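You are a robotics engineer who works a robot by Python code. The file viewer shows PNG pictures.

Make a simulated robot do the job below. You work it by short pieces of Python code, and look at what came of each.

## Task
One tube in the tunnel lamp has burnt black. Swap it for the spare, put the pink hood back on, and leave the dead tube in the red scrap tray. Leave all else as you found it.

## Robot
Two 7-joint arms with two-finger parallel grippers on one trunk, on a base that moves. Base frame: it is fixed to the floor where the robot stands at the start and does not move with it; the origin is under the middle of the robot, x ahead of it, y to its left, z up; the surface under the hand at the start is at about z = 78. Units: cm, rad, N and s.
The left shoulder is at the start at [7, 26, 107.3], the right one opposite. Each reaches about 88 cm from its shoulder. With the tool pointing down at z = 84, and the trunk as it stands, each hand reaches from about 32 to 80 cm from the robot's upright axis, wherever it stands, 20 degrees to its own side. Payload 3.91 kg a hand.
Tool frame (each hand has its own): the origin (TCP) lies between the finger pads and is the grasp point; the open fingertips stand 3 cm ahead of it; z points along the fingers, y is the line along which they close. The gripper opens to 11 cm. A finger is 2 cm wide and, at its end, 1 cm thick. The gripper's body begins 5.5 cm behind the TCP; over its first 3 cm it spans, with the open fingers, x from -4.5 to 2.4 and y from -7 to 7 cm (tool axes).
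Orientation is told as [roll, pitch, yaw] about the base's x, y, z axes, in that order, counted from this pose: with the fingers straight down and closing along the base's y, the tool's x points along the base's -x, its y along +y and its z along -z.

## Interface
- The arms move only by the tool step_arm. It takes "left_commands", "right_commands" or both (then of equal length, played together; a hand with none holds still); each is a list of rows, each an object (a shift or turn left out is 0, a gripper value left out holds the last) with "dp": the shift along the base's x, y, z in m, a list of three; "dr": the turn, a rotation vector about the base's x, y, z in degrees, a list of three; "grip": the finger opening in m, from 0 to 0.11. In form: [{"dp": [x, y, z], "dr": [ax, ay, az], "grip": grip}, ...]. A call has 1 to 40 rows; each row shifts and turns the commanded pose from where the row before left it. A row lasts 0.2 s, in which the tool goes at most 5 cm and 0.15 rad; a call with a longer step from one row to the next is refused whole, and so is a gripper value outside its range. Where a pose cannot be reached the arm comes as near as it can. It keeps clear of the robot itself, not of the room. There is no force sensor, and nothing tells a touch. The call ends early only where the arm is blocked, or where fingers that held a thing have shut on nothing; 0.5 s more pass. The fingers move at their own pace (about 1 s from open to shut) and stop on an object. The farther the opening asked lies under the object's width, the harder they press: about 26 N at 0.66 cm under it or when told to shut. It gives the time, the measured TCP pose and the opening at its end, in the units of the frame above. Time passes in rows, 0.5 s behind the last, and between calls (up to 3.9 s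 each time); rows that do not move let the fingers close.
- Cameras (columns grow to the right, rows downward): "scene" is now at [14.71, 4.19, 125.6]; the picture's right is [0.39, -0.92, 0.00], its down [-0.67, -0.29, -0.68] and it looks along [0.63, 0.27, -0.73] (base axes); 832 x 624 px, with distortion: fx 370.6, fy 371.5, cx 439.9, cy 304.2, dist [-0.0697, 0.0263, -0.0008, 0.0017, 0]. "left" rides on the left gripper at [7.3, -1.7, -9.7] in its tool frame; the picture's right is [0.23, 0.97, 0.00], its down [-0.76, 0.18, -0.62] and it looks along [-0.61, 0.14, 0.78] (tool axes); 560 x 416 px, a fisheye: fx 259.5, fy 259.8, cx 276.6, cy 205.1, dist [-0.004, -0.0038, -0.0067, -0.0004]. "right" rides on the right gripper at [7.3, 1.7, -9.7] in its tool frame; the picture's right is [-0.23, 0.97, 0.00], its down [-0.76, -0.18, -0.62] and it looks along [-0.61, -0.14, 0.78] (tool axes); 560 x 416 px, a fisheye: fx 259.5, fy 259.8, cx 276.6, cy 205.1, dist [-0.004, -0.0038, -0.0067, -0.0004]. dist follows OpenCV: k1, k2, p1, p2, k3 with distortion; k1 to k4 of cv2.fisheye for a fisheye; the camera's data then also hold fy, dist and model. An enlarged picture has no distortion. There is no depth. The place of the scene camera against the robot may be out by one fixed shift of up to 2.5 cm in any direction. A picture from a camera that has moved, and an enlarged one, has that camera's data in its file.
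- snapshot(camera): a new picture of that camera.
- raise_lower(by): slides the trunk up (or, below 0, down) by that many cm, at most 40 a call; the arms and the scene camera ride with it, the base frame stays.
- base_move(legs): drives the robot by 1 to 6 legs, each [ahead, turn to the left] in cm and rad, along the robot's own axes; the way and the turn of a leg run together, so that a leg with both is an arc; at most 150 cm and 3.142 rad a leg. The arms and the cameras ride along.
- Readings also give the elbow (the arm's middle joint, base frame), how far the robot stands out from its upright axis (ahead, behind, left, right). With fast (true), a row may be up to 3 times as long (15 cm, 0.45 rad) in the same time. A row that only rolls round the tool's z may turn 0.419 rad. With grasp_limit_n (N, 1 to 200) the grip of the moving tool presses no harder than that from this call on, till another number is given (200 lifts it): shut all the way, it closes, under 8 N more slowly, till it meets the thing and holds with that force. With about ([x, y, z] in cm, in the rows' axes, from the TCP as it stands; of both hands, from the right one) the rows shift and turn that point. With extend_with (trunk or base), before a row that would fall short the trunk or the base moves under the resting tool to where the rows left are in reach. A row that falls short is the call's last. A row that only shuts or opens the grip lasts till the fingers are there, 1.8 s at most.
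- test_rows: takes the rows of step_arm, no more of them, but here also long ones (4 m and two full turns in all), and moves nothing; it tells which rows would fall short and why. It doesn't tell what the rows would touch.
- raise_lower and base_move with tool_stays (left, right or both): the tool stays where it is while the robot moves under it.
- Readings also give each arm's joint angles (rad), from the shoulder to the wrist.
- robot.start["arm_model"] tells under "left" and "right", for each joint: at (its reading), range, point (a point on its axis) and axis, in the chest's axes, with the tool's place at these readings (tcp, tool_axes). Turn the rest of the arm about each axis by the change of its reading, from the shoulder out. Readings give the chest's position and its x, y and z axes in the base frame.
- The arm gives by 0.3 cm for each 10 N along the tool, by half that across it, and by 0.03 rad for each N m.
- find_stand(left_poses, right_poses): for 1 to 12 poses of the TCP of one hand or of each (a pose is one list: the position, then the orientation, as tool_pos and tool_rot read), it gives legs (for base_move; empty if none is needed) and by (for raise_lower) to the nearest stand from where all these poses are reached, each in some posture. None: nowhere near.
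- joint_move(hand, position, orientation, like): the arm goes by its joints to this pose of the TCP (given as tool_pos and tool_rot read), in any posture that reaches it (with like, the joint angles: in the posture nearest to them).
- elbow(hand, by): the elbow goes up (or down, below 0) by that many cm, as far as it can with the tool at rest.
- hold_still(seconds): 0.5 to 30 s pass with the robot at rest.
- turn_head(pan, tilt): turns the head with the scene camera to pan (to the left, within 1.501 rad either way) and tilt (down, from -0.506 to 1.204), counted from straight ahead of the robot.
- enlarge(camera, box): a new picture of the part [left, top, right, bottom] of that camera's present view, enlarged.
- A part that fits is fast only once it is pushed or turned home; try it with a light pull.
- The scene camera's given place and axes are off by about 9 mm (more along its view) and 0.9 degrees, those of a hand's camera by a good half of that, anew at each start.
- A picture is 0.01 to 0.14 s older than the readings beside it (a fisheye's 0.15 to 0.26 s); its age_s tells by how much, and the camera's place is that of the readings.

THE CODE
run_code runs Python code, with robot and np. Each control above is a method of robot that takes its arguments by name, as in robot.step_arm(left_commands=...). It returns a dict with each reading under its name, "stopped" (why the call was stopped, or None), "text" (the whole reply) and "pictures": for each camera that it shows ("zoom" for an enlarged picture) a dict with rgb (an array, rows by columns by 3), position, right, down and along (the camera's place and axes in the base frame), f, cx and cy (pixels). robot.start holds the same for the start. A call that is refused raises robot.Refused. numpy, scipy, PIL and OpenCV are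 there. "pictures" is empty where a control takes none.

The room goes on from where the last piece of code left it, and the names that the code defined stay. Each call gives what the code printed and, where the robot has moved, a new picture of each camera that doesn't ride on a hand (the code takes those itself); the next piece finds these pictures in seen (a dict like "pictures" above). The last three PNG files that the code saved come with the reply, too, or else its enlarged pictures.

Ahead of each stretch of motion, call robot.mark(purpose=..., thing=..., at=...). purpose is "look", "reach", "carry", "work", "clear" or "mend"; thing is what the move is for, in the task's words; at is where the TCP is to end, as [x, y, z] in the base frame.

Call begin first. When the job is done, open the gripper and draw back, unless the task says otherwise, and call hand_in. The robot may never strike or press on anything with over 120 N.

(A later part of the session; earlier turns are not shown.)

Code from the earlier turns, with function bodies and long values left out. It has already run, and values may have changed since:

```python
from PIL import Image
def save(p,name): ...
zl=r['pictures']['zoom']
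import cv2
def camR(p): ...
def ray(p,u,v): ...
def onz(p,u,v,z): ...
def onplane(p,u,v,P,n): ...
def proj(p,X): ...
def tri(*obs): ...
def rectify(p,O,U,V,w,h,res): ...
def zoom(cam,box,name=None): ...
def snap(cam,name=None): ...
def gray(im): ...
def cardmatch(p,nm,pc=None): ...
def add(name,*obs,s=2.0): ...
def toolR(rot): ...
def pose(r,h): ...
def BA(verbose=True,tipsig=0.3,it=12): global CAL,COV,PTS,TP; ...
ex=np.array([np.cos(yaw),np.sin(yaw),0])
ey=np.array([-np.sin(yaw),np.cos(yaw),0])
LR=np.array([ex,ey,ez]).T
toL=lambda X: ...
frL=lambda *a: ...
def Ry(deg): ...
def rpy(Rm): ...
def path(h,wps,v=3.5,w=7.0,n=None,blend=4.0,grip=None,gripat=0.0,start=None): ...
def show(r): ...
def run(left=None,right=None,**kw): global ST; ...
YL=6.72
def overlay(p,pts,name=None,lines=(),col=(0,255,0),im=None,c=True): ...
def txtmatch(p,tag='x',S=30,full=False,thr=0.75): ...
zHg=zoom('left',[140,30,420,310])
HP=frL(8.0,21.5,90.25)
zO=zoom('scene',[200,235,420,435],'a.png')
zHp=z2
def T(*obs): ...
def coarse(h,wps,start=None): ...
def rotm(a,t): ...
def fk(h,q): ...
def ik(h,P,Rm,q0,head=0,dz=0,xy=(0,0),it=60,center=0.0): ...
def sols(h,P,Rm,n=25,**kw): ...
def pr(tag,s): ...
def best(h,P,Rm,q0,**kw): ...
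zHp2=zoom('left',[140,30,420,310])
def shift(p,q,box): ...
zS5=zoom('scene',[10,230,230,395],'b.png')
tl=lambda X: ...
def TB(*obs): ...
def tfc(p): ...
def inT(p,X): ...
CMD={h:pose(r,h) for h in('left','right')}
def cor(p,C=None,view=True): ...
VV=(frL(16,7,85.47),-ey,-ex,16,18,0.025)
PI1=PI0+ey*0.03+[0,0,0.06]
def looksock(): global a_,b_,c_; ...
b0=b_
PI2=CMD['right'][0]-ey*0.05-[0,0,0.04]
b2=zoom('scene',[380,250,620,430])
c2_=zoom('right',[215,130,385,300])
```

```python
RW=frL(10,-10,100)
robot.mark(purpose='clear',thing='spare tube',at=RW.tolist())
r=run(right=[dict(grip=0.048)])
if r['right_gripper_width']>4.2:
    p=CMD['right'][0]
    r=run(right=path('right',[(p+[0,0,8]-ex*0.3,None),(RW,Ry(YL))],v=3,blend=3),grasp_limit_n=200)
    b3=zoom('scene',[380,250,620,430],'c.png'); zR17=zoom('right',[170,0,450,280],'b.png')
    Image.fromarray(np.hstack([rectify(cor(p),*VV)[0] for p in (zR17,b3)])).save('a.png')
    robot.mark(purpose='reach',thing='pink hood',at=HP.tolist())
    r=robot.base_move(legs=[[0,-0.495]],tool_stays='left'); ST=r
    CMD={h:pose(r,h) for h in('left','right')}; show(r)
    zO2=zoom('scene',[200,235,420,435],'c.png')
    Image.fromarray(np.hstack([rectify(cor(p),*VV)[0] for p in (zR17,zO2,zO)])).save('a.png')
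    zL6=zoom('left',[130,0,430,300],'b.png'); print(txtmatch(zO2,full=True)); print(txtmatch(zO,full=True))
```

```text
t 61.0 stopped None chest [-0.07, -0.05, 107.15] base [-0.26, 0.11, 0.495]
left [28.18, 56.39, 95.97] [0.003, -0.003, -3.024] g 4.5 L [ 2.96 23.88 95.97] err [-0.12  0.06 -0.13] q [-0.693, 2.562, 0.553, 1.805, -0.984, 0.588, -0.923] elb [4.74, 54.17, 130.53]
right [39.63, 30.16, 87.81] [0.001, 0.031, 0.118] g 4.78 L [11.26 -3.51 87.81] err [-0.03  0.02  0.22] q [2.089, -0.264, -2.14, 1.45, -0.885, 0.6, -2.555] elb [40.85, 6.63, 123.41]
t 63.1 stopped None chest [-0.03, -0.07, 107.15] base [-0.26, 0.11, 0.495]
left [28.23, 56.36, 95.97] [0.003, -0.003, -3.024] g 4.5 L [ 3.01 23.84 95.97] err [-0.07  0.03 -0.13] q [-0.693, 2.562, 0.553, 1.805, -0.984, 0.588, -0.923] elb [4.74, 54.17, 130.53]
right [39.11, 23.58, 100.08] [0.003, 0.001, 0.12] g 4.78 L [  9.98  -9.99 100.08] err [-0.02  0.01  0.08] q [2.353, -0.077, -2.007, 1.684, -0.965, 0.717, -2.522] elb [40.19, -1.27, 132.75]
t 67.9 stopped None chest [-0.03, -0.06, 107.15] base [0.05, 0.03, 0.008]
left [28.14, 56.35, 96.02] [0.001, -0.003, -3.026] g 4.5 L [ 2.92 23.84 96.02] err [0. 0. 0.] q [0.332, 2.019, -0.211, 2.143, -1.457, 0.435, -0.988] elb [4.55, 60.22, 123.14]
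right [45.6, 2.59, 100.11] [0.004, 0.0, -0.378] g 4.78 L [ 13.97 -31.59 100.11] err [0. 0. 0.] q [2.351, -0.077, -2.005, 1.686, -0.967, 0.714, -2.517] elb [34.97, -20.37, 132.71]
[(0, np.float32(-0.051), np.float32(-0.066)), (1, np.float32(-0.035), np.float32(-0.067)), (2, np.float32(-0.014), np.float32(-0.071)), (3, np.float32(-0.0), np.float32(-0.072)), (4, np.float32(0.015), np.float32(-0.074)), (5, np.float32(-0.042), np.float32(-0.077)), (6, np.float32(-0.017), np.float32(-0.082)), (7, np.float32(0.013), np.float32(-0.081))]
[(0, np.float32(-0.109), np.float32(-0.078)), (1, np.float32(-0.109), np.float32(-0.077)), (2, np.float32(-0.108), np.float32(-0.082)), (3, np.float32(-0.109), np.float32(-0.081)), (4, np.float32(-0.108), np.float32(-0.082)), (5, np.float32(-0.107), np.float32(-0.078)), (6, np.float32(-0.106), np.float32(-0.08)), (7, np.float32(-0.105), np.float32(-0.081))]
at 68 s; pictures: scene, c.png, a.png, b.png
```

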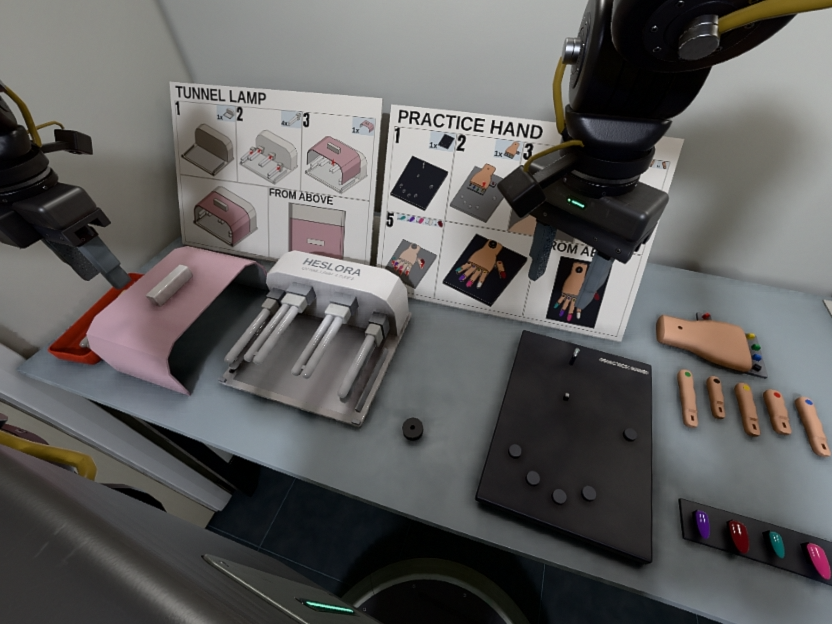

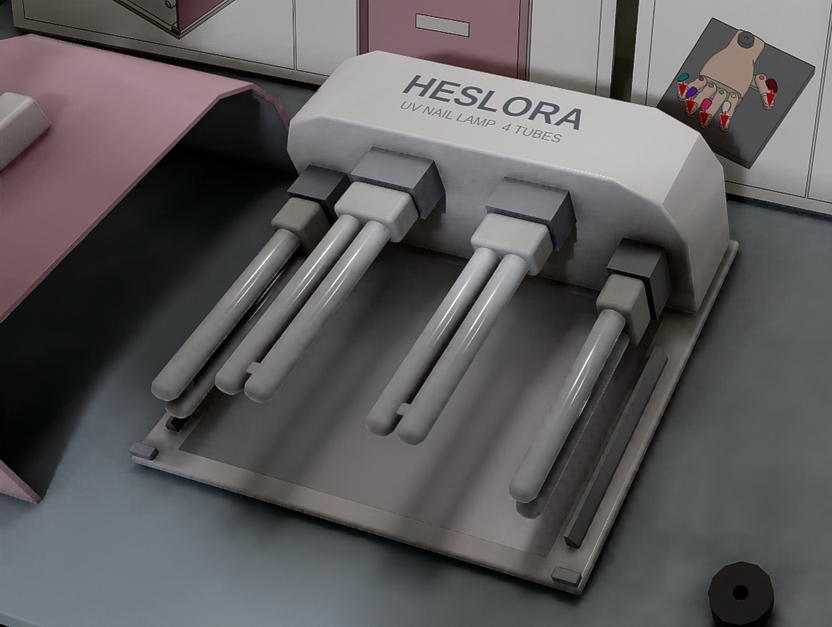

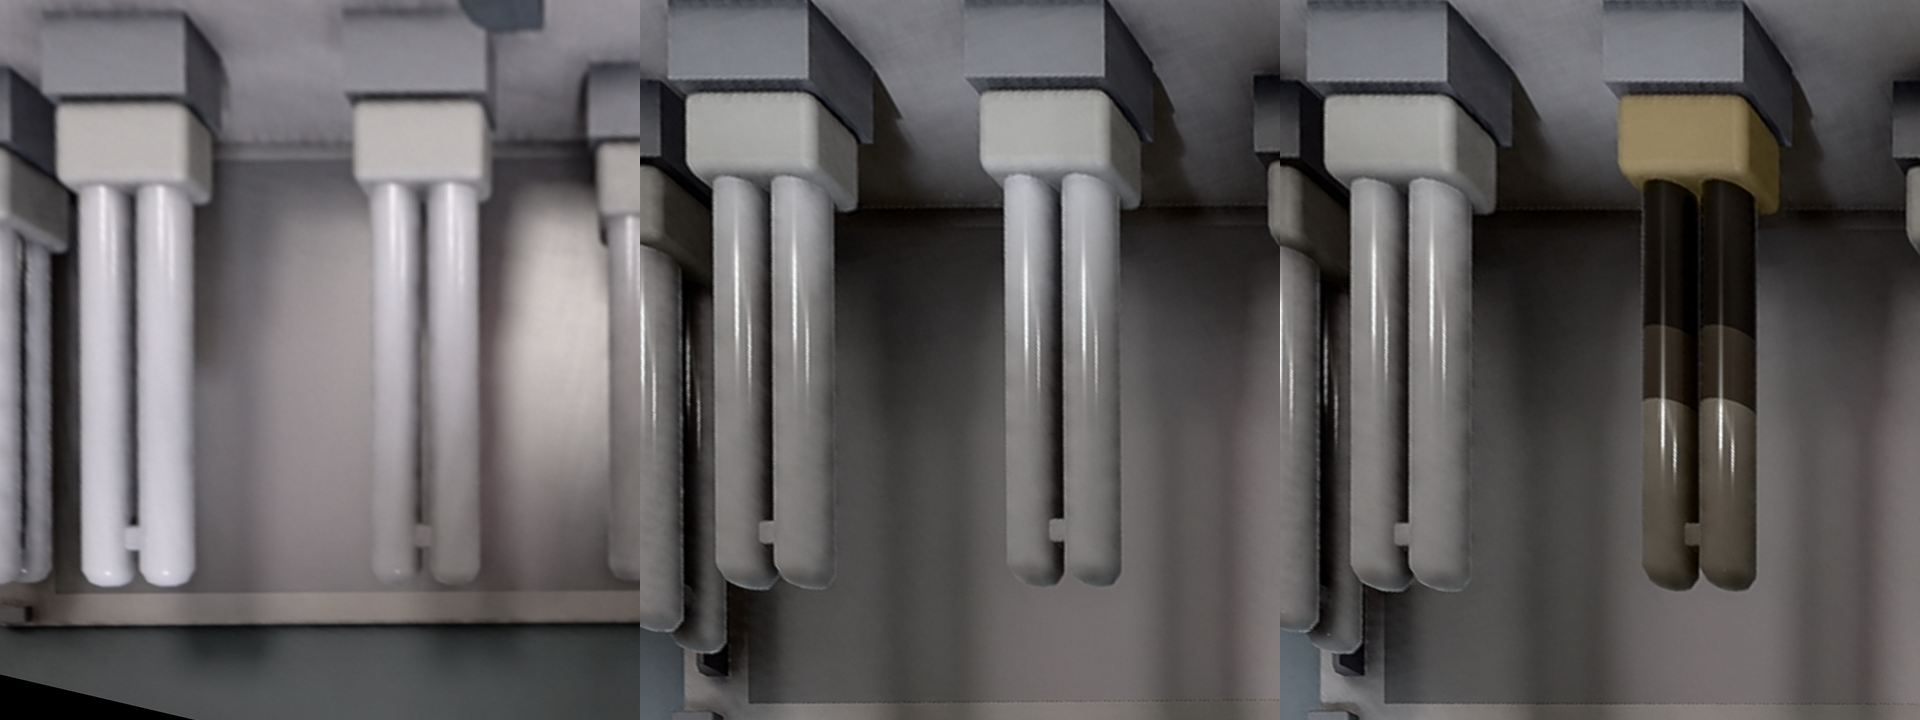

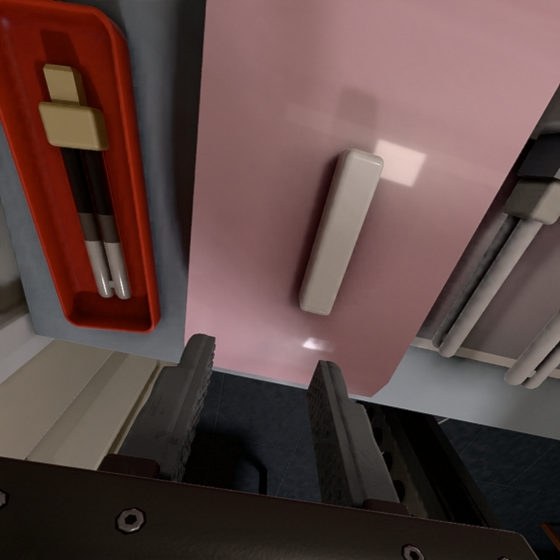

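```python
HV2=(frL(14,30,89.05),-ey,-ex,17,12,0.02)
HV3=(frL(20,30,87.15),-ey,-ex,17,22,0.04)
Image.fromarray(np.hstack([rectify(cor(p),*HV2)[0][:,250:600] for p in (zL6,zHp2,zS5)])).save('a.png')
YN=YL+0.45; HN=frL(7.8,-0.07,91.2)
w=[(HP+[0,0,5],Ry(YL-180)),(HP,None),(HP+[0,0,12.5],None),(HN+[0,0,11.6],Ry(YN-270)),(HN,None)]
print(robot.test_rows(left_commands=coarse('left',w))['text'])
zQ=zoom('scene',[310,330,420,430],'b.png')
```

```text
every row is in reach
at 68 s; pictures: scene, a.png, b.png
```

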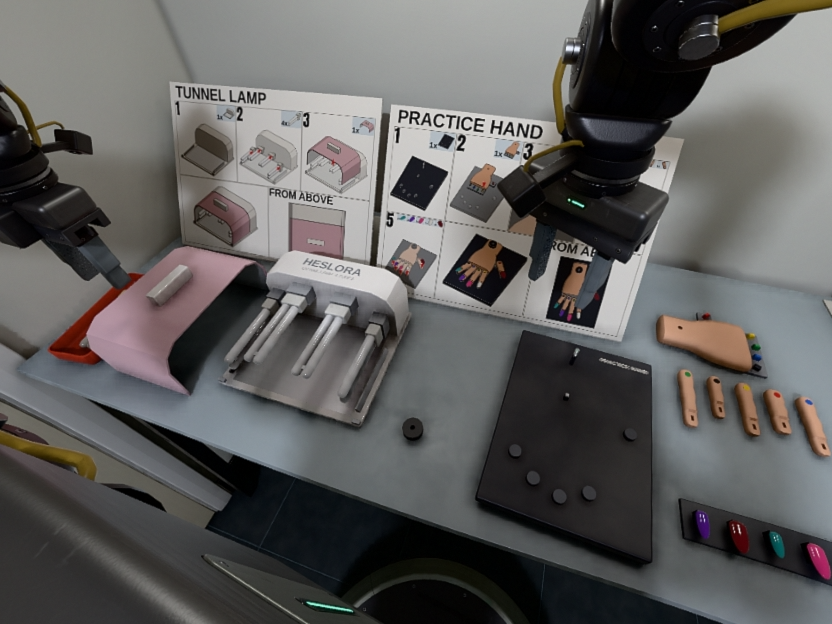

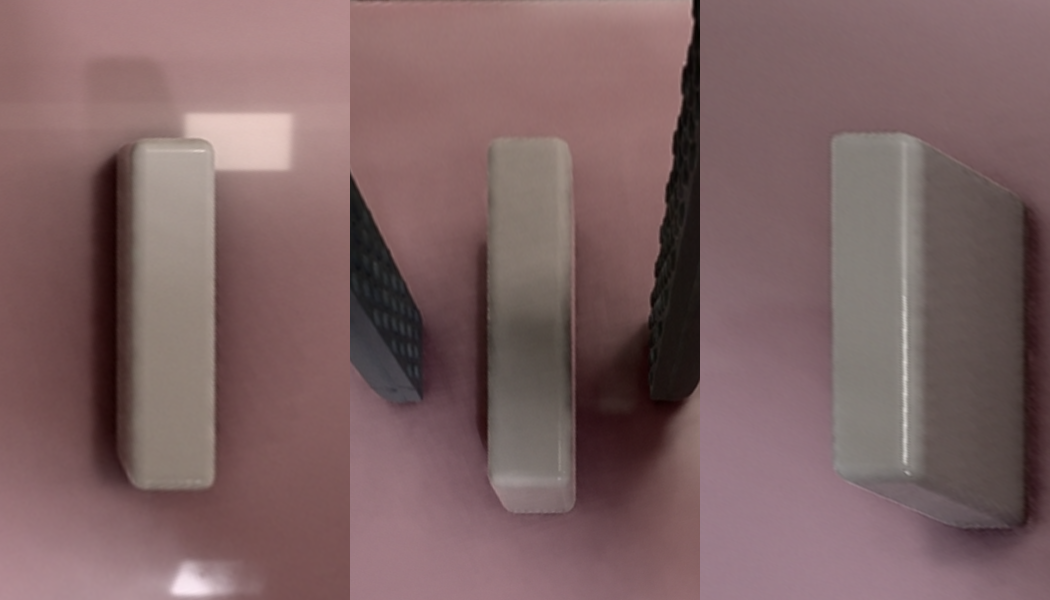

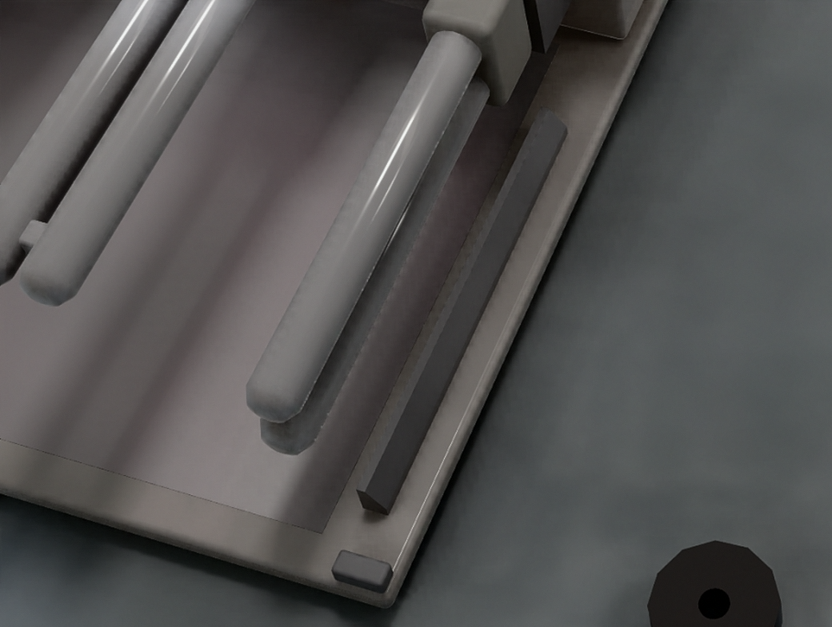

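```python
HP2=frL(7.82,21.5,90.32)
robot.mark(purpose='reach',thing='pink hood',at=HP2.tolist())
r=run(left=path('left',[(HP2+[0,0,4.8],Ry(YL+0.3-180)),(HP2,None)],v=1.6,blend=2)+[dict(dp=[0,0,0]),dict(grip=0.0)],grasp_limit_n=200)
zHg2=zoom('left',[140,30,420,310]); print(toL(tfc(zHg2)[0]),rpy(tfc(zHg2)[1]))
def toolrect(p,z,half=(6,3),res=0.02):
    P,Rm=tfc(p); return rectify(cor(p,view=False),P+Rm@[half[0],-half[1],z],Rm[:,1],-Rm[:,0],2*half[1],2*half[0],res)[0]
Image.fromarray(np.hstack([toolrect(p,1.25) for p in (zHg,zHp,zHg2)])).save('a.png')
Image.fromarray(np.hstack([np.asarray(p['rgb']).astype(np.uint8) for p in (zHg,zHg2)])).save('b.png')
```

```text
t 70.9 stopped None chest [-0.04, -0.07, 107.19] base [0.05, 0.03, 0.008]
left [33.22, 54.66, 90.36] [-0.004, -0.001, -3.019] g 1.63 L [ 7.77 21.57 90.36] err [-0.06  0.06  0.04] q [-0.075, 2.079, -0.12, 2.119, -1.131, 0.323, -0.843] elb [10.95, 59.07, 125.02]
right [45.6, 2.59, 100.12] [0.004, 0.0, -0.378] g 4.78 L [ 13.97 -31.59 100.12] err [0.   0.   0.01] q [2.351, -0.075, -2.005, 1.686, -0.967, 0.714, -2.517] elb [34.97, -20.37, 132.71]
[ 7.767 21.511 90.383] [-0.004  0.001 -3.016]
at 71 s; pictures: scene, a.png, b.png
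```

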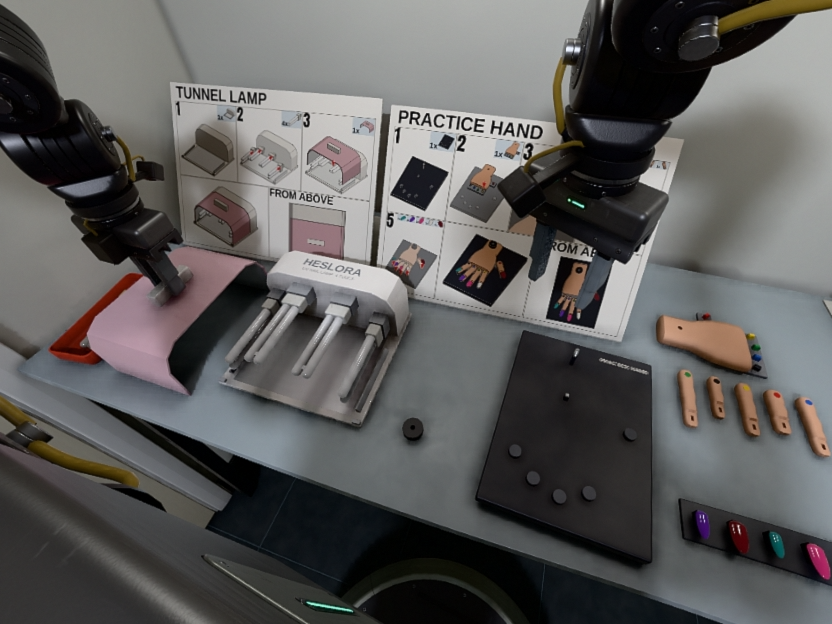

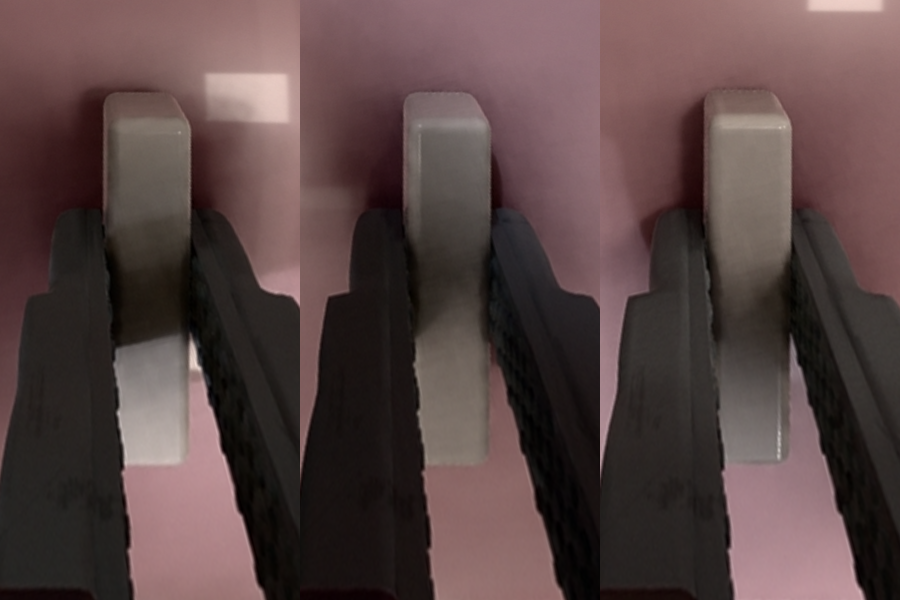

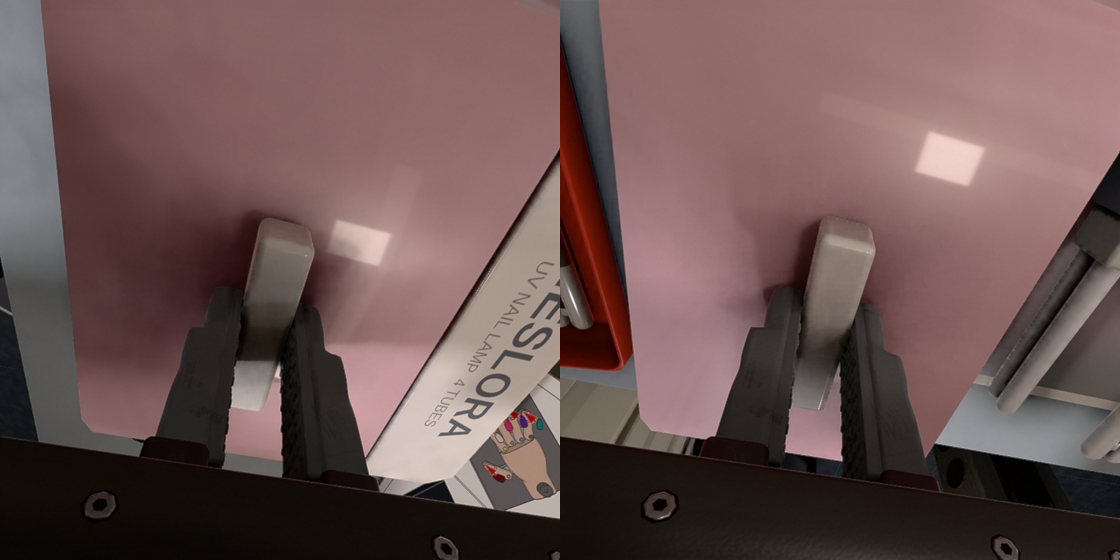

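```python
HN=frL(7.8,0.1,91.2); RH=Ry(YN-270)
robot.mark(purpose='carry',thing='pink hood',at=HN.tolist())
rows=path('left',[(frL(7.82,21.5,103.2),None),(HN-ex*0.7+[0,0,12],RH),(HN-ex*0.6+[0,0,5],None),(HN-ex*0.2+[0,0,1.3],None)],blend=2.5,v=3.2,w=7.0)
t=robot.test_rows(left_commands=rows); print(len(rows),t['text'])
r=run(left=rows)
def lookhood():
    global h1,h2,h3
    h1=zoom('scene',[180,240,430,440],'a.png'); h2=zoom('left',[110,20,390,300],'b.png'); h3=zoom('right',[380,0,520,170],'c.png')
    print(toL(tfc(h2)[0]),rpy(tfc(h2)[1]),rpy(RH))
lookhood()
```

```text
23 every row is in reach
t 75.9 stopped None chest [0.04, -0.12, 107.27] base [0.05, 0.03, 0.008]
left [35.56, 33.49, 92.55] [0.001, -0.001, 1.695] g 1.63 L [ 7.61  0.27 92.55] err [-0.01  0.17  0.05] q [-0.548, 2.365, 0.625, 2.47, -0.988, 0.326, -1.569] elb [23.61, 51.21, 129.82]
right [45.63, 2.59, 100.12] [0.004, 0.0, -0.378] g 4.78 L [ 14.   -31.59 100.12] err [0.03 0.   0.01] q [2.353, -0.075, -2.005, 1.686, -0.967, 0.716, -2.517] elb [34.76, -20.2, 132.7]
[ 7.488  0.157 92.573] [0.    0.001 1.696] [0.    0.    1.696]
at 76 s; pictures: scene, a.png, b.png, c.png
```

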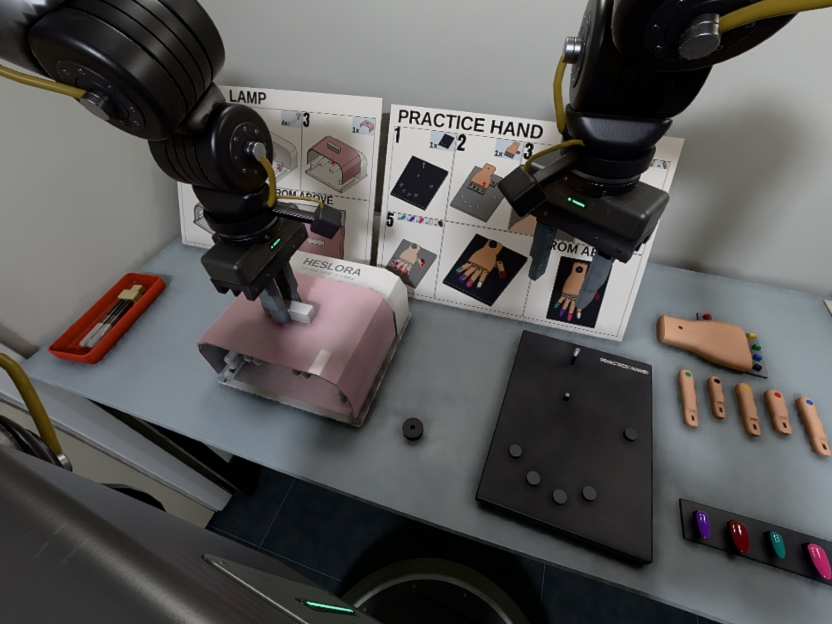

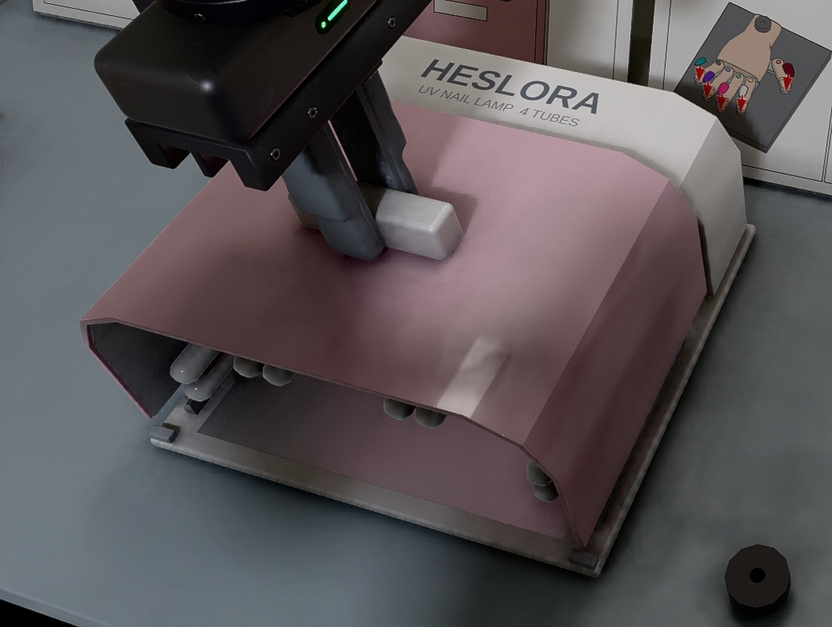

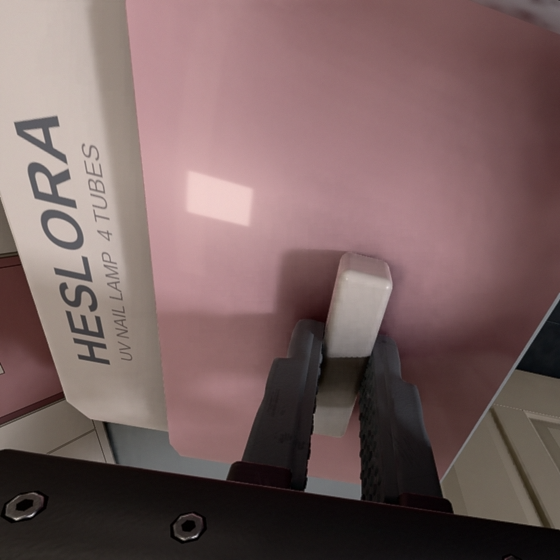

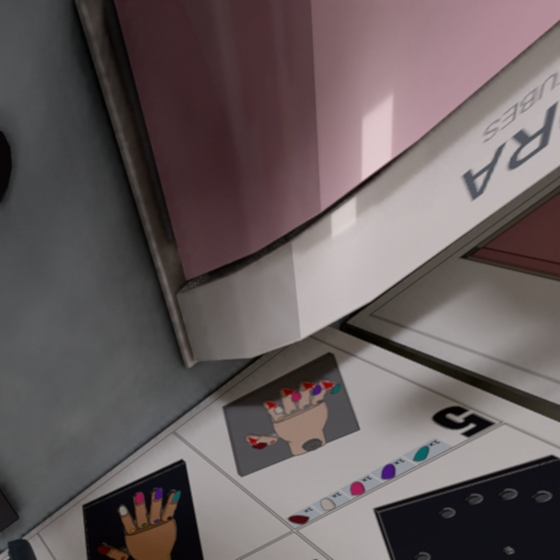

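```python
def dshift(p,q,uv,z,dz=0,R=22):
    u,v=uv; a=gray(np.asarray(p['rgb']).astype(np.uint8)); b=gray(np.asarray(q['rgb']).astype(np.uint8))
    X=onz(cor(p),u,v,z); u2,v2=np.round(proj(cor(q),X+[0,0,dz])[0]).astype(int)
    e=lambda im:cv2.GaussianBlur(np.sqrt(sum(cv2.Sobel(im[...,k],cv2.CV_32F,1,0)**2+cv2.Sobel(im[...,k],cv2.CV_32F,0,1)**2 for k in range(3))),(0,0),1)
    A=e(np.asarray(p['rgb']).astype(np.uint8));B=e(np.asarray(q['rgb']).astype(np.uint8));S=14
    s=cv2.matchTemplate(B[v2-R-S:v2+R+S+1,u2-R-S:u2+R+S+1],A[v-R:v+R+1,u-R:u+R+1],cv2.TM_CCOEFF_NORMED); _,mx,_,(a,b)=cv2.minMaxLoc(s)
    return ((onz(cor(q),u2+a-S,v2+b-S,z+dz)-X)@LR)[:2].round(2),round(mx,2)
def cmp(dz):
    for n,uv,z in (('bFR',(585,568),79.1),('bFL',(146,444),79.1),('bBR',(745,230),79.1),('hb2',(708,123),86.9),('disc',(753,576),79.5)): print(n,dshift(zl,h1,uv,z))
    for n,uv,z in (('l2',(100,342),86.9),('r3',(480,432),88.1),('r2',(535,462),86.9),('seamR2',(668,196),86.9),('handle',(450,240),90)): print('hood',n,dshift(zl,h1,uv,z,dz))
cmp(1.35)
print(T((h1,668,178),(h3,321,212)),T((h1,714,119),(h3,301,340)))
print(toL(PTS['seamR2']),toL(PTS['hb2']))
print(toL(onz(cor(h3),321,212,88.22)),toL(onz(cor(h3),293,240,86.87)),toL(onz(cor(h3),301,340,86.87)))
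print(txtmatch(h2,full=True))
```

```text
bFR (array([ 0.18, -0.13]), 0.85)
bFL (array([ 0.04, -0.11]), 0.91)
bBR (array([0.17, 0.02]), 0.98)
hb2 (array([ 0.15, -0.01]), 0.95)
disc (array([-0.02,  0.02]), 0.98)
hood l2 (array([-0.27,  0.01]), 0.95)
hood r3 (array([-0.21, -0.09]), 0.97)
hood r2 (array([-0.18, -0.02]), 0.89)
hood seamR2 (array([0.52, 0.93]), 0.51)
hood handle (array([-0.18, -0.  ]), 0.97)
(array([14.816, -9.821, 88.193]), [0.0, 0.0]) (array([20.767, -9.602, 86.375]), [0.01, 0.01])
[14.987 -9.916 86.882] [20.28  -9.859 86.871]
[14.806 -9.844 88.22 ] [15.405 -9.939 86.87 ] [20.486 -9.973 86.87 ]
[(0, np.float32(-0.141), np.float32(-0.278)), (1, np.float32(-0.128), np.float32(-0.255)), (2, np.float32(-0.109), np.float32(-0.241)), (3, np.float32(-0.103), np.float32(-0.216)), (4, np.float32(-0.098), np.float32(-0.198)), (5, np.float32(-0.125), np.float32(-0.284)), (6, np.float32(-0.105), np.float32(-0.249)), (7, np.float32(-0.078), np.float32(-0.215))]
at 76 s; pictures: none, as the robot has not moved
```

```python
HS=CMD['left'][0]+ex*0.31-ey*0.09; RH=Ry(YN+0.1-270)
a=HS.copy();a[2]=91.95; HS[2]=91.1
robot.mark(purpose='carry',thing='pink hood',at=HS.tolist())
r=run(left=path('left',[(a,RH),(HS,None)],n=7,blend=0.15))
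lookhood(); cmp(0.0)
```

```text
t 77.6 stopped None chest [0.01, -0.13, 107.27] base [0.05, 0.03, 0.008]
left [35.71, 33.35, 91.15] [-0.003, 0.0, 1.697] g 1.63 L [ 7.74  0.12 91.15] err [-0.18  0.09  0.05] q [-0.595, 2.37, 0.616, 2.468, -0.974, 0.276, -1.567] elb [24.81, 51.22, 129.49]
right [45.6, 2.59, 100.13] [0.004, 0.0, -0.378] g 4.78 L [ 13.97 -31.59 100.13] err [0.   0.   0.02] q [2.353, -0.075, -2.005, 1.686, -0.967, 0.716, -2.517] elb [35.04, -20.14, 132.59]
[ 7.741  0.217 91.181] [-0.004  0.     1.696] [0.    0.    1.698]
bFR (array([ 0.16, -0.13]), 0.85)
bFL (array([ 0.02, -0.1 ]), 0.97)
bBR (array([0.16, 0.03]), 0.98)
hb2 (array([0.15, 0.  ]), 0.96)
disc (array([0.  , 0.03]), 0.99)
hood l2 (array([-0.08, -0.14]), 0.97)
hood r3 (array([ 0.  , -0.15]), 0.97)
hood r2 (array([ 0.02, -0.19]), 0.91)
hood seamR2 (array([ 0.06, -0.03]), 0.96)
hood handle (array([-0.01, -0.15]), 0.98)
at 78 s; pictures: scene, a.png, b.png, c.png
```

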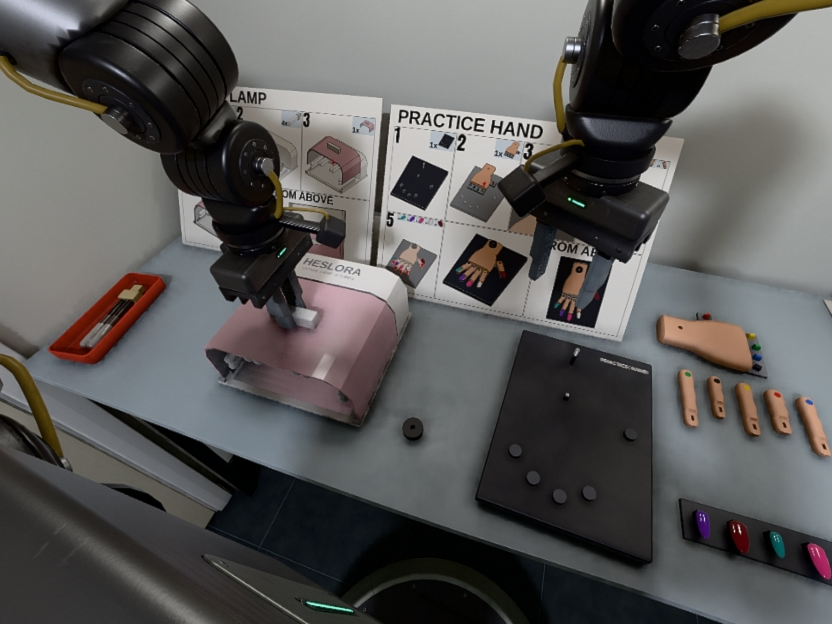

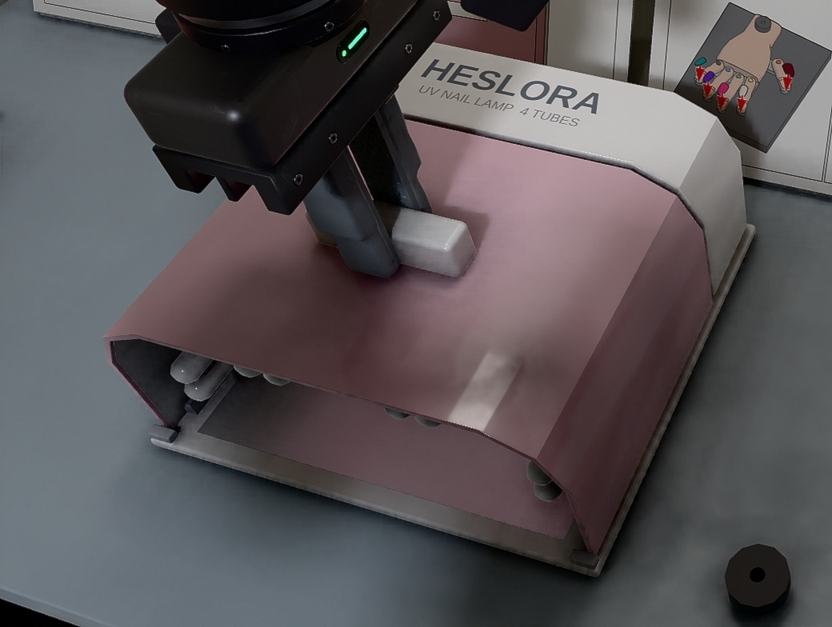

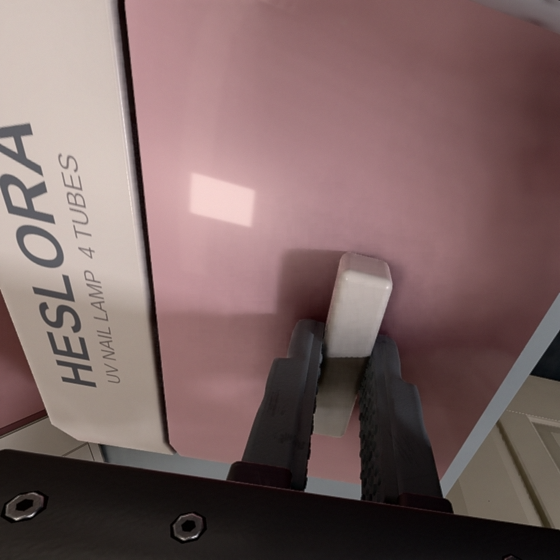

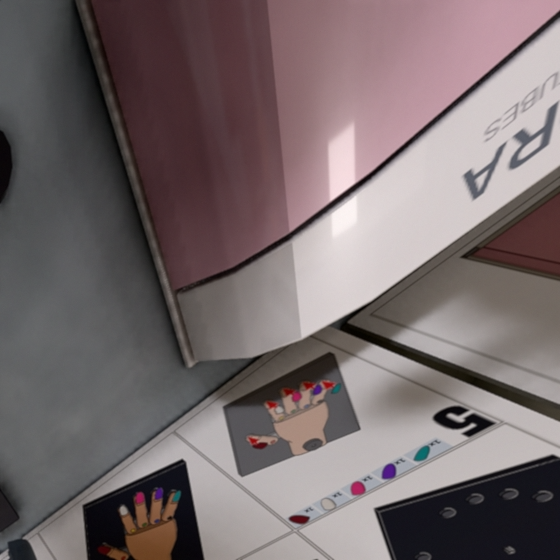

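```python
robot.mark(purpose='work',thing='pink hood',at=HS.tolist())
h2a=h2
r=run(left=[dict(dp=(ex*0.0008+[0,0,-.001]).tolist()),dict(dp=[0,0,-.003]),dict(dp=[0,0,-.003]),dict(dp=[0,0,0]),dict(dp=[0,0,0])])
lookhood(); cmp(0.0); print('in hand',shift(h2a,h2,(325,240,400,310)))
```

```text
t 78.7 stopped None chest [-0.16, -0.05, 107.22] base [0.04, 0.03, 0.008]
left [35.93, 33.37, 91.16] [-0.003, 0.0, 1.694] g 1.63 L [ 7.97  0.11 91.16] err [-0.04  0.1   0.76] q [-0.6, 2.368, 0.613, 2.457, -0.974, 0.276, -1.58] elb [24.46, 51.2, 129.0]
right [45.56, 2.29, 100.07] [0.006, -0.002, -0.378] g 4.78 L [ 13.89 -31.88 100.07] err [-0.04 -0.3  -0.04] q [2.351, -0.075, -2.005, 1.686, -0.967, 0.714, -2.517] elb [35.04, -20.14, 132.59]
[ 7.746  0.072 91.098] [-0.003  0.001  1.695] [0.    0.    1.698]
bFR (array([ 0.16, -0.14]), 0.85)
bFL (array([-0.  , -0.12]), 0.97)
bBR (array([0.13, 0.03]), 0.98)
hb2 (array([0.12, 0.01]), 0.94)
disc (array([0.  , 0.04]), 0.98)
hood l2 (array([-0.  , -0.15]), 0.98)
hood r3 (array([ 0.11, -0.08]), 0.97)
hood r2 (array([ 0.13, -0.14]), 0.89)
hood seamR2 (array([ 0.15, -0.03]), 0.99)
hood handle (array([ 0.08, -0.13]), 0.96)
in hand (0, 0, 1.0)
at 79 s; pictures: scene, a.png, b.png, c.png
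```

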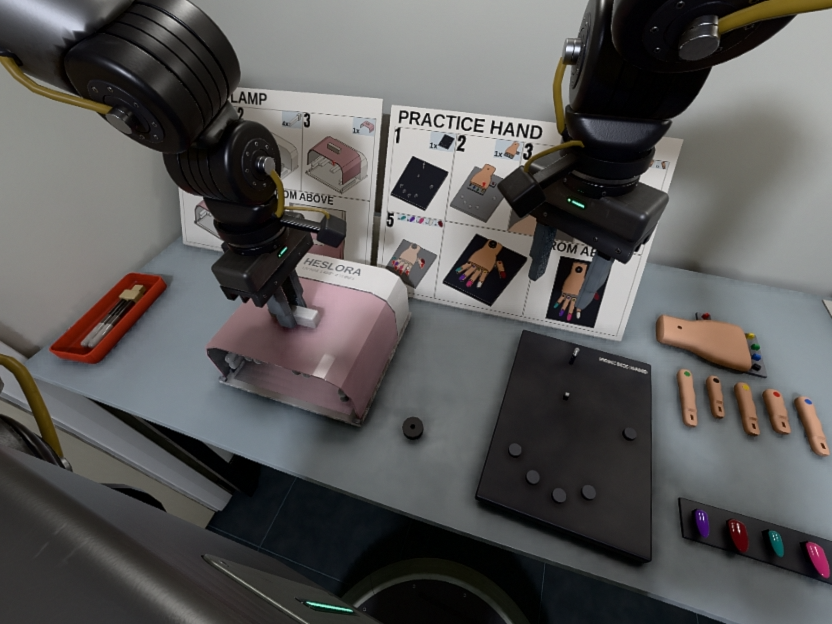

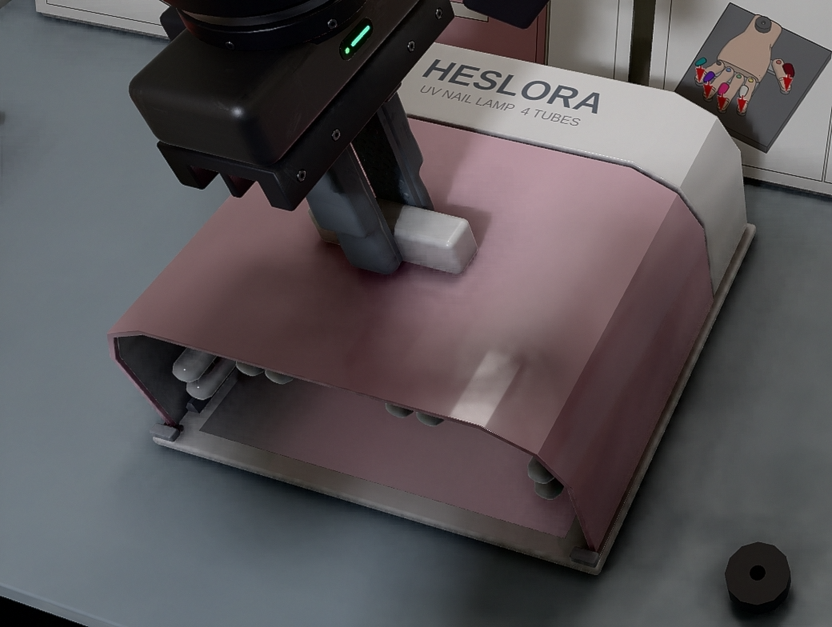

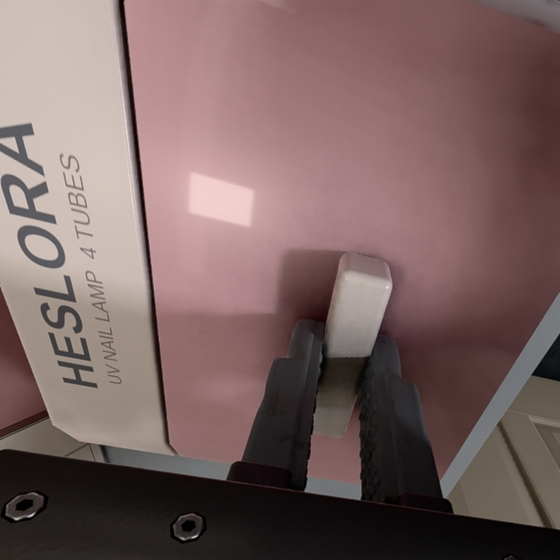

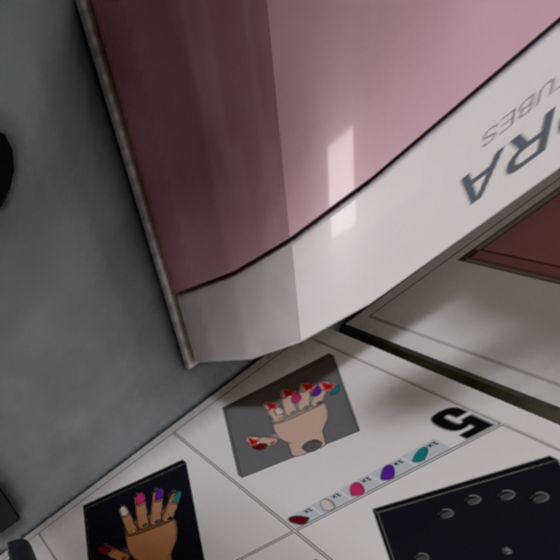

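```python
robot.mark(purpose='work',thing='pink hood',at=(HS+[0,0,0.5]).tolist())
r=run(left=[dict(dp=[0,0,.0035]),dict(dp=(-ex*0.0008+[0,0,.003]).tolist())])
r=run(left=[dict(grip=0.0),dict(dp=[0,0,0]),dict(dp=[0,0,0])]+[dict(dp=[0,0,.0012])]*5,grasp_limit_n=1)
lookhood(); cmp(0.0); print('in hand',shift(h2a,h2,(325,240,400,310)))
```

```text
t 79.4 stopped None chest [0.07, -0.01, 107.18] base [0.05, 0.03, 0.008]
left [35.95, 33.36, 91.11] [-0.003, 0.0, 1.694] g 1.63 L [ 7.98  0.1  91.11] err [0.06 0.1  0.06] q [-0.593, 2.37, 0.613, 2.461, -0.974, 0.279, -1.574] elb [24.61, 51.09, 129.5]
right [45.71, 2.43, 100.12] [0.004, 0.0, -0.379] g 4.78 L [ 14.06 -31.76 100.12] err [ 0.11 -0.16  0.01] q [2.353, -0.075, -2.005, 1.686, -0.969, 0.716, -2.519] elb [34.41, -20.09, 132.65]
t 81.5 stopped None chest [0.06, -0.01, 107.21] base [0.05, 0.03, 0.008]
left [35.75, 33.32, 91.75] [-0.001, 0.0, 1.694] g 1.67 L [ 7.78  0.08 91.75] err [-0.14  0.06  0.1 ] q [-0.576, 2.37, 0.616, 2.461, -0.976, 0.298, -1.574] elb [24.42, 51.18, 129.63]
right [45.7, 2.45, 100.14] [0.004, 0.0, -0.378] g 4.78 L [ 14.05 -31.74 100.14] err [ 0.1  -0.14  0.03] q [2.353, -0.075, -2.005, 1.686, -0.967, 0.716, -2.519] elb [34.41, -20.09, 132.65]
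[ 7.751  0.094 91.758] [-0.     0.     1.696] [0.    0.    1.698]
bFR (array([ 0.16, -0.13]), 0.9)
bFL (array([ 0.02, -0.11]), 0.94)
bBR (array([0.15, 0.02]), 0.98)
hb2 (array([ 0.13, -0.  ]), 0.96)
disc (array([0.  , 0.03]), 0.98)
hood l2 (array([0.22, 0.41]), 0.97)
hood r3 (array([0.36, 0.17]), 0.97)
hood r2 (array([0.34, 0.1 ]), 0.9)
hood seamR2 (array([ 0.45, -0.02]), 0.62)
hood handle (array([0.43, 0.24]), 0.97)
in hand (0, 0, 0.99)
at 81 s; pictures: scene, a.png, b.png, c.png
```

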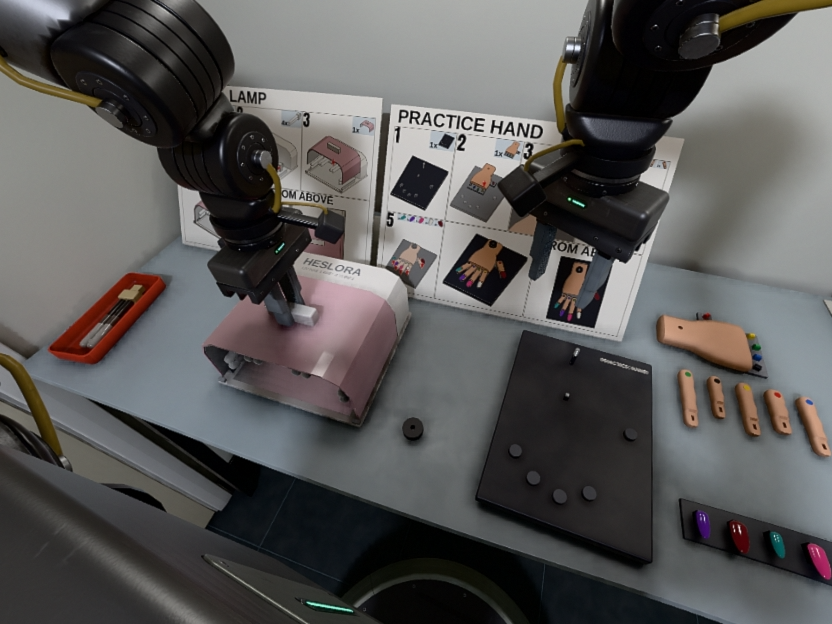

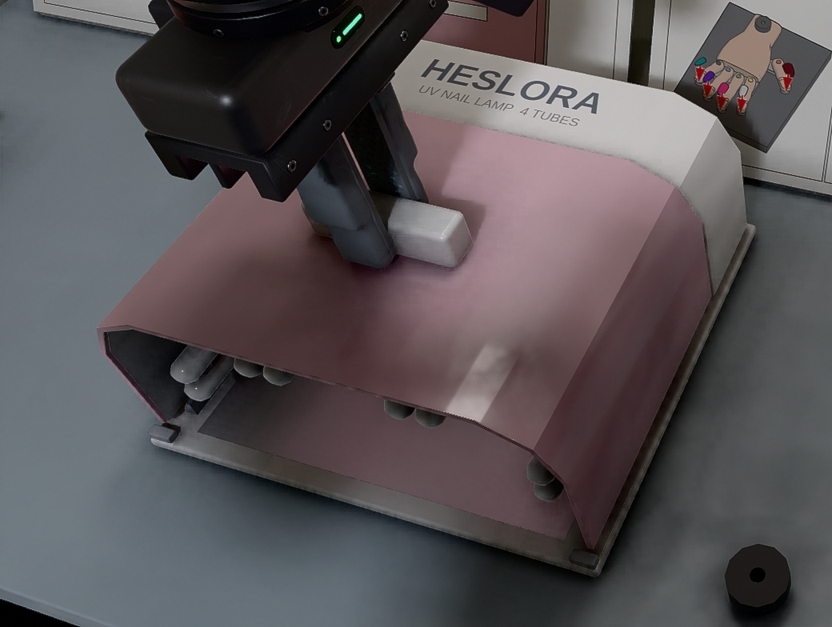

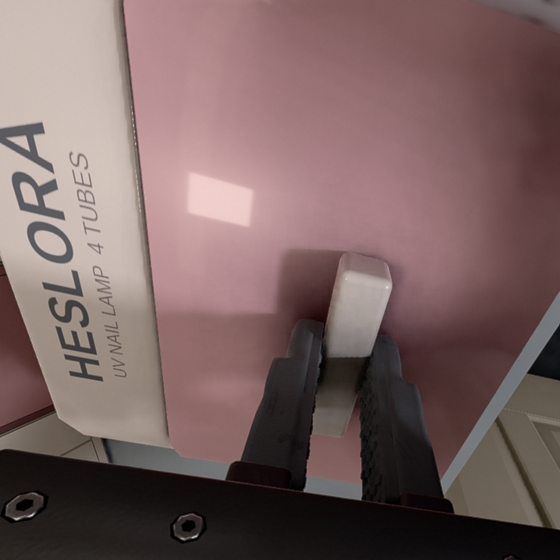

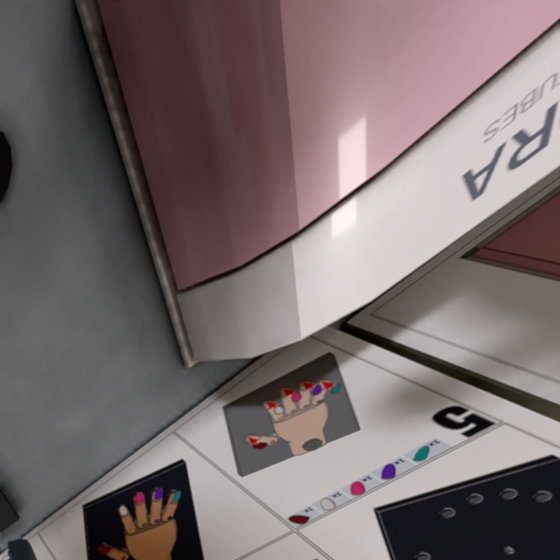

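```python
robot.mark(purpose='mend',thing='pink hood',at=(HS+[0,0,3.5]).tolist())
up_=path('left',[(HS+[0,0,3.6],None)],n=5)
dn=path('left',[(HS+[0,0,0.1],None)],n=7,start=(HS+[0,0,3.6],CMD['left'][1]))
r=run(left=[dict(grip=0.0)]+up_+dn,grasp_limit_n=200)
lookhood(); cmp(0.0); h2b=h2
robot.mark(purpose='work',thing='pink hood',at=HS.tolist())
r=run(left=[dict(dp=[0,0,-.002]),dict(dp=[0,0,-.003]),dict(dp=[0,0,-.003]),dict(dp=[0,0,-.0025]),dict(dp=[0,0,0]),dict(dp=[0,0,0])])
lookhood(); cmp(0.0); print('in hand',shift(h2a,h2,(325,240,400,310)),'housing in hand',shift(h2b,h2,(25,140,125,400))); h2c=h2
```

```text
t 84.4 stopped None chest [-0.03, -0.04, 107.36] base [0.05, 0.03, 0.008]
left [35.87, 33.3, 91.23] [-0.001, 0.0, 1.694] g 1.67 L [ 7.9   0.05 91.23] err [-0.02  0.04  0.03] q [-0.595, 2.365, 0.62, 2.463, -0.981, 0.281, -1.574] elb [24.92, 51.5, 129.1]
right [45.7, 2.45, 100.13] [0.004, 0.0, -0.378] g 4.78 L [ 14.05 -31.74 100.13] err [ 0.1  -0.14  0.02] q [2.351, -0.075, -2.005, 1.686, -0.967, 0.714, -2.517] elb [34.9, -20.33, 132.37]
[ 7.79   0.233 91.284] [0.001 0.001 1.695] [0.    0.    1.698]
bFR (array([ 0.18, -0.11]), 0.93)
bFL (array([ 0.01, -0.15]), 0.97)
bBR (array([0.19, 0.04]), 0.98)
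hb2 (array([0.17, 0.07]), 0.95)
disc (array([-0.01,  0.03]), 0.98)
hood l2 (array([ 0.03, -0.04]), 0.98)
hood r3 (array([ 0.18, -0.01]), 0.98)
hood r2 (array([ 0.2 , -0.05]), 0.91)
hood seamR2 (array([0.22, 0.03]), 0.98)
hood handle (array([0.16, 0.  ]), 0.98)
t 85.7 stopped None chest [-0.17, -0.1, 107.31] base [0.05, 0.03, 0.008]
left [35.8, 33.33, 91.17] [-0.004, 0.0, 1.694] g 1.67 L [ 7.83  0.09 91.17] err [-0.09  0.07  1.02] q [-0.604, 2.365, 0.618, 2.459, -0.979, 0.272, -1.578] elb [24.66, 51.58, 129.24]
right [45.54, 2.3, 100.06] [0.006, -0.002, -0.378] g 4.78 L [ 13.87 -31.87 100.06] err [-0.06 -0.29 -0.05] q [2.349, -0.075, -2.005, 1.688, -0.967, 0.712, -2.517] elb [34.5, -20.6, 132.57]
[ 7.886  0.012 91.079] [-0.005  0.002  1.695] [0.    0.    1.698]
bFR (array([ 0.2 , -0.12]), 0.89)
bFL (array([ 0.01, -0.15]), 0.98)
bBR (array([0.18, 0.01]), 0.97)
hb2 (array([0.17, 0.04]), 0.96)
disc (array([0.01, 0.  ]), 0.98)
hood l2 (array([ 0.02, -0.18]), 0.97)
hood r3 (array([ 0.18, -0.13]), 0.98)
hood r2 (array([ 0.19, -0.15]), 0.9)
hood seamR2 (array([ 0.15, -0.07]), 0.96)
hood handle (array([ 0.15, -0.13]), 0.95)
in hand (0, 0, 0.98) housing in hand (-4, 4, 0.96)
at 86 s; pictures: scene, a.png, b.png, c.png
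```

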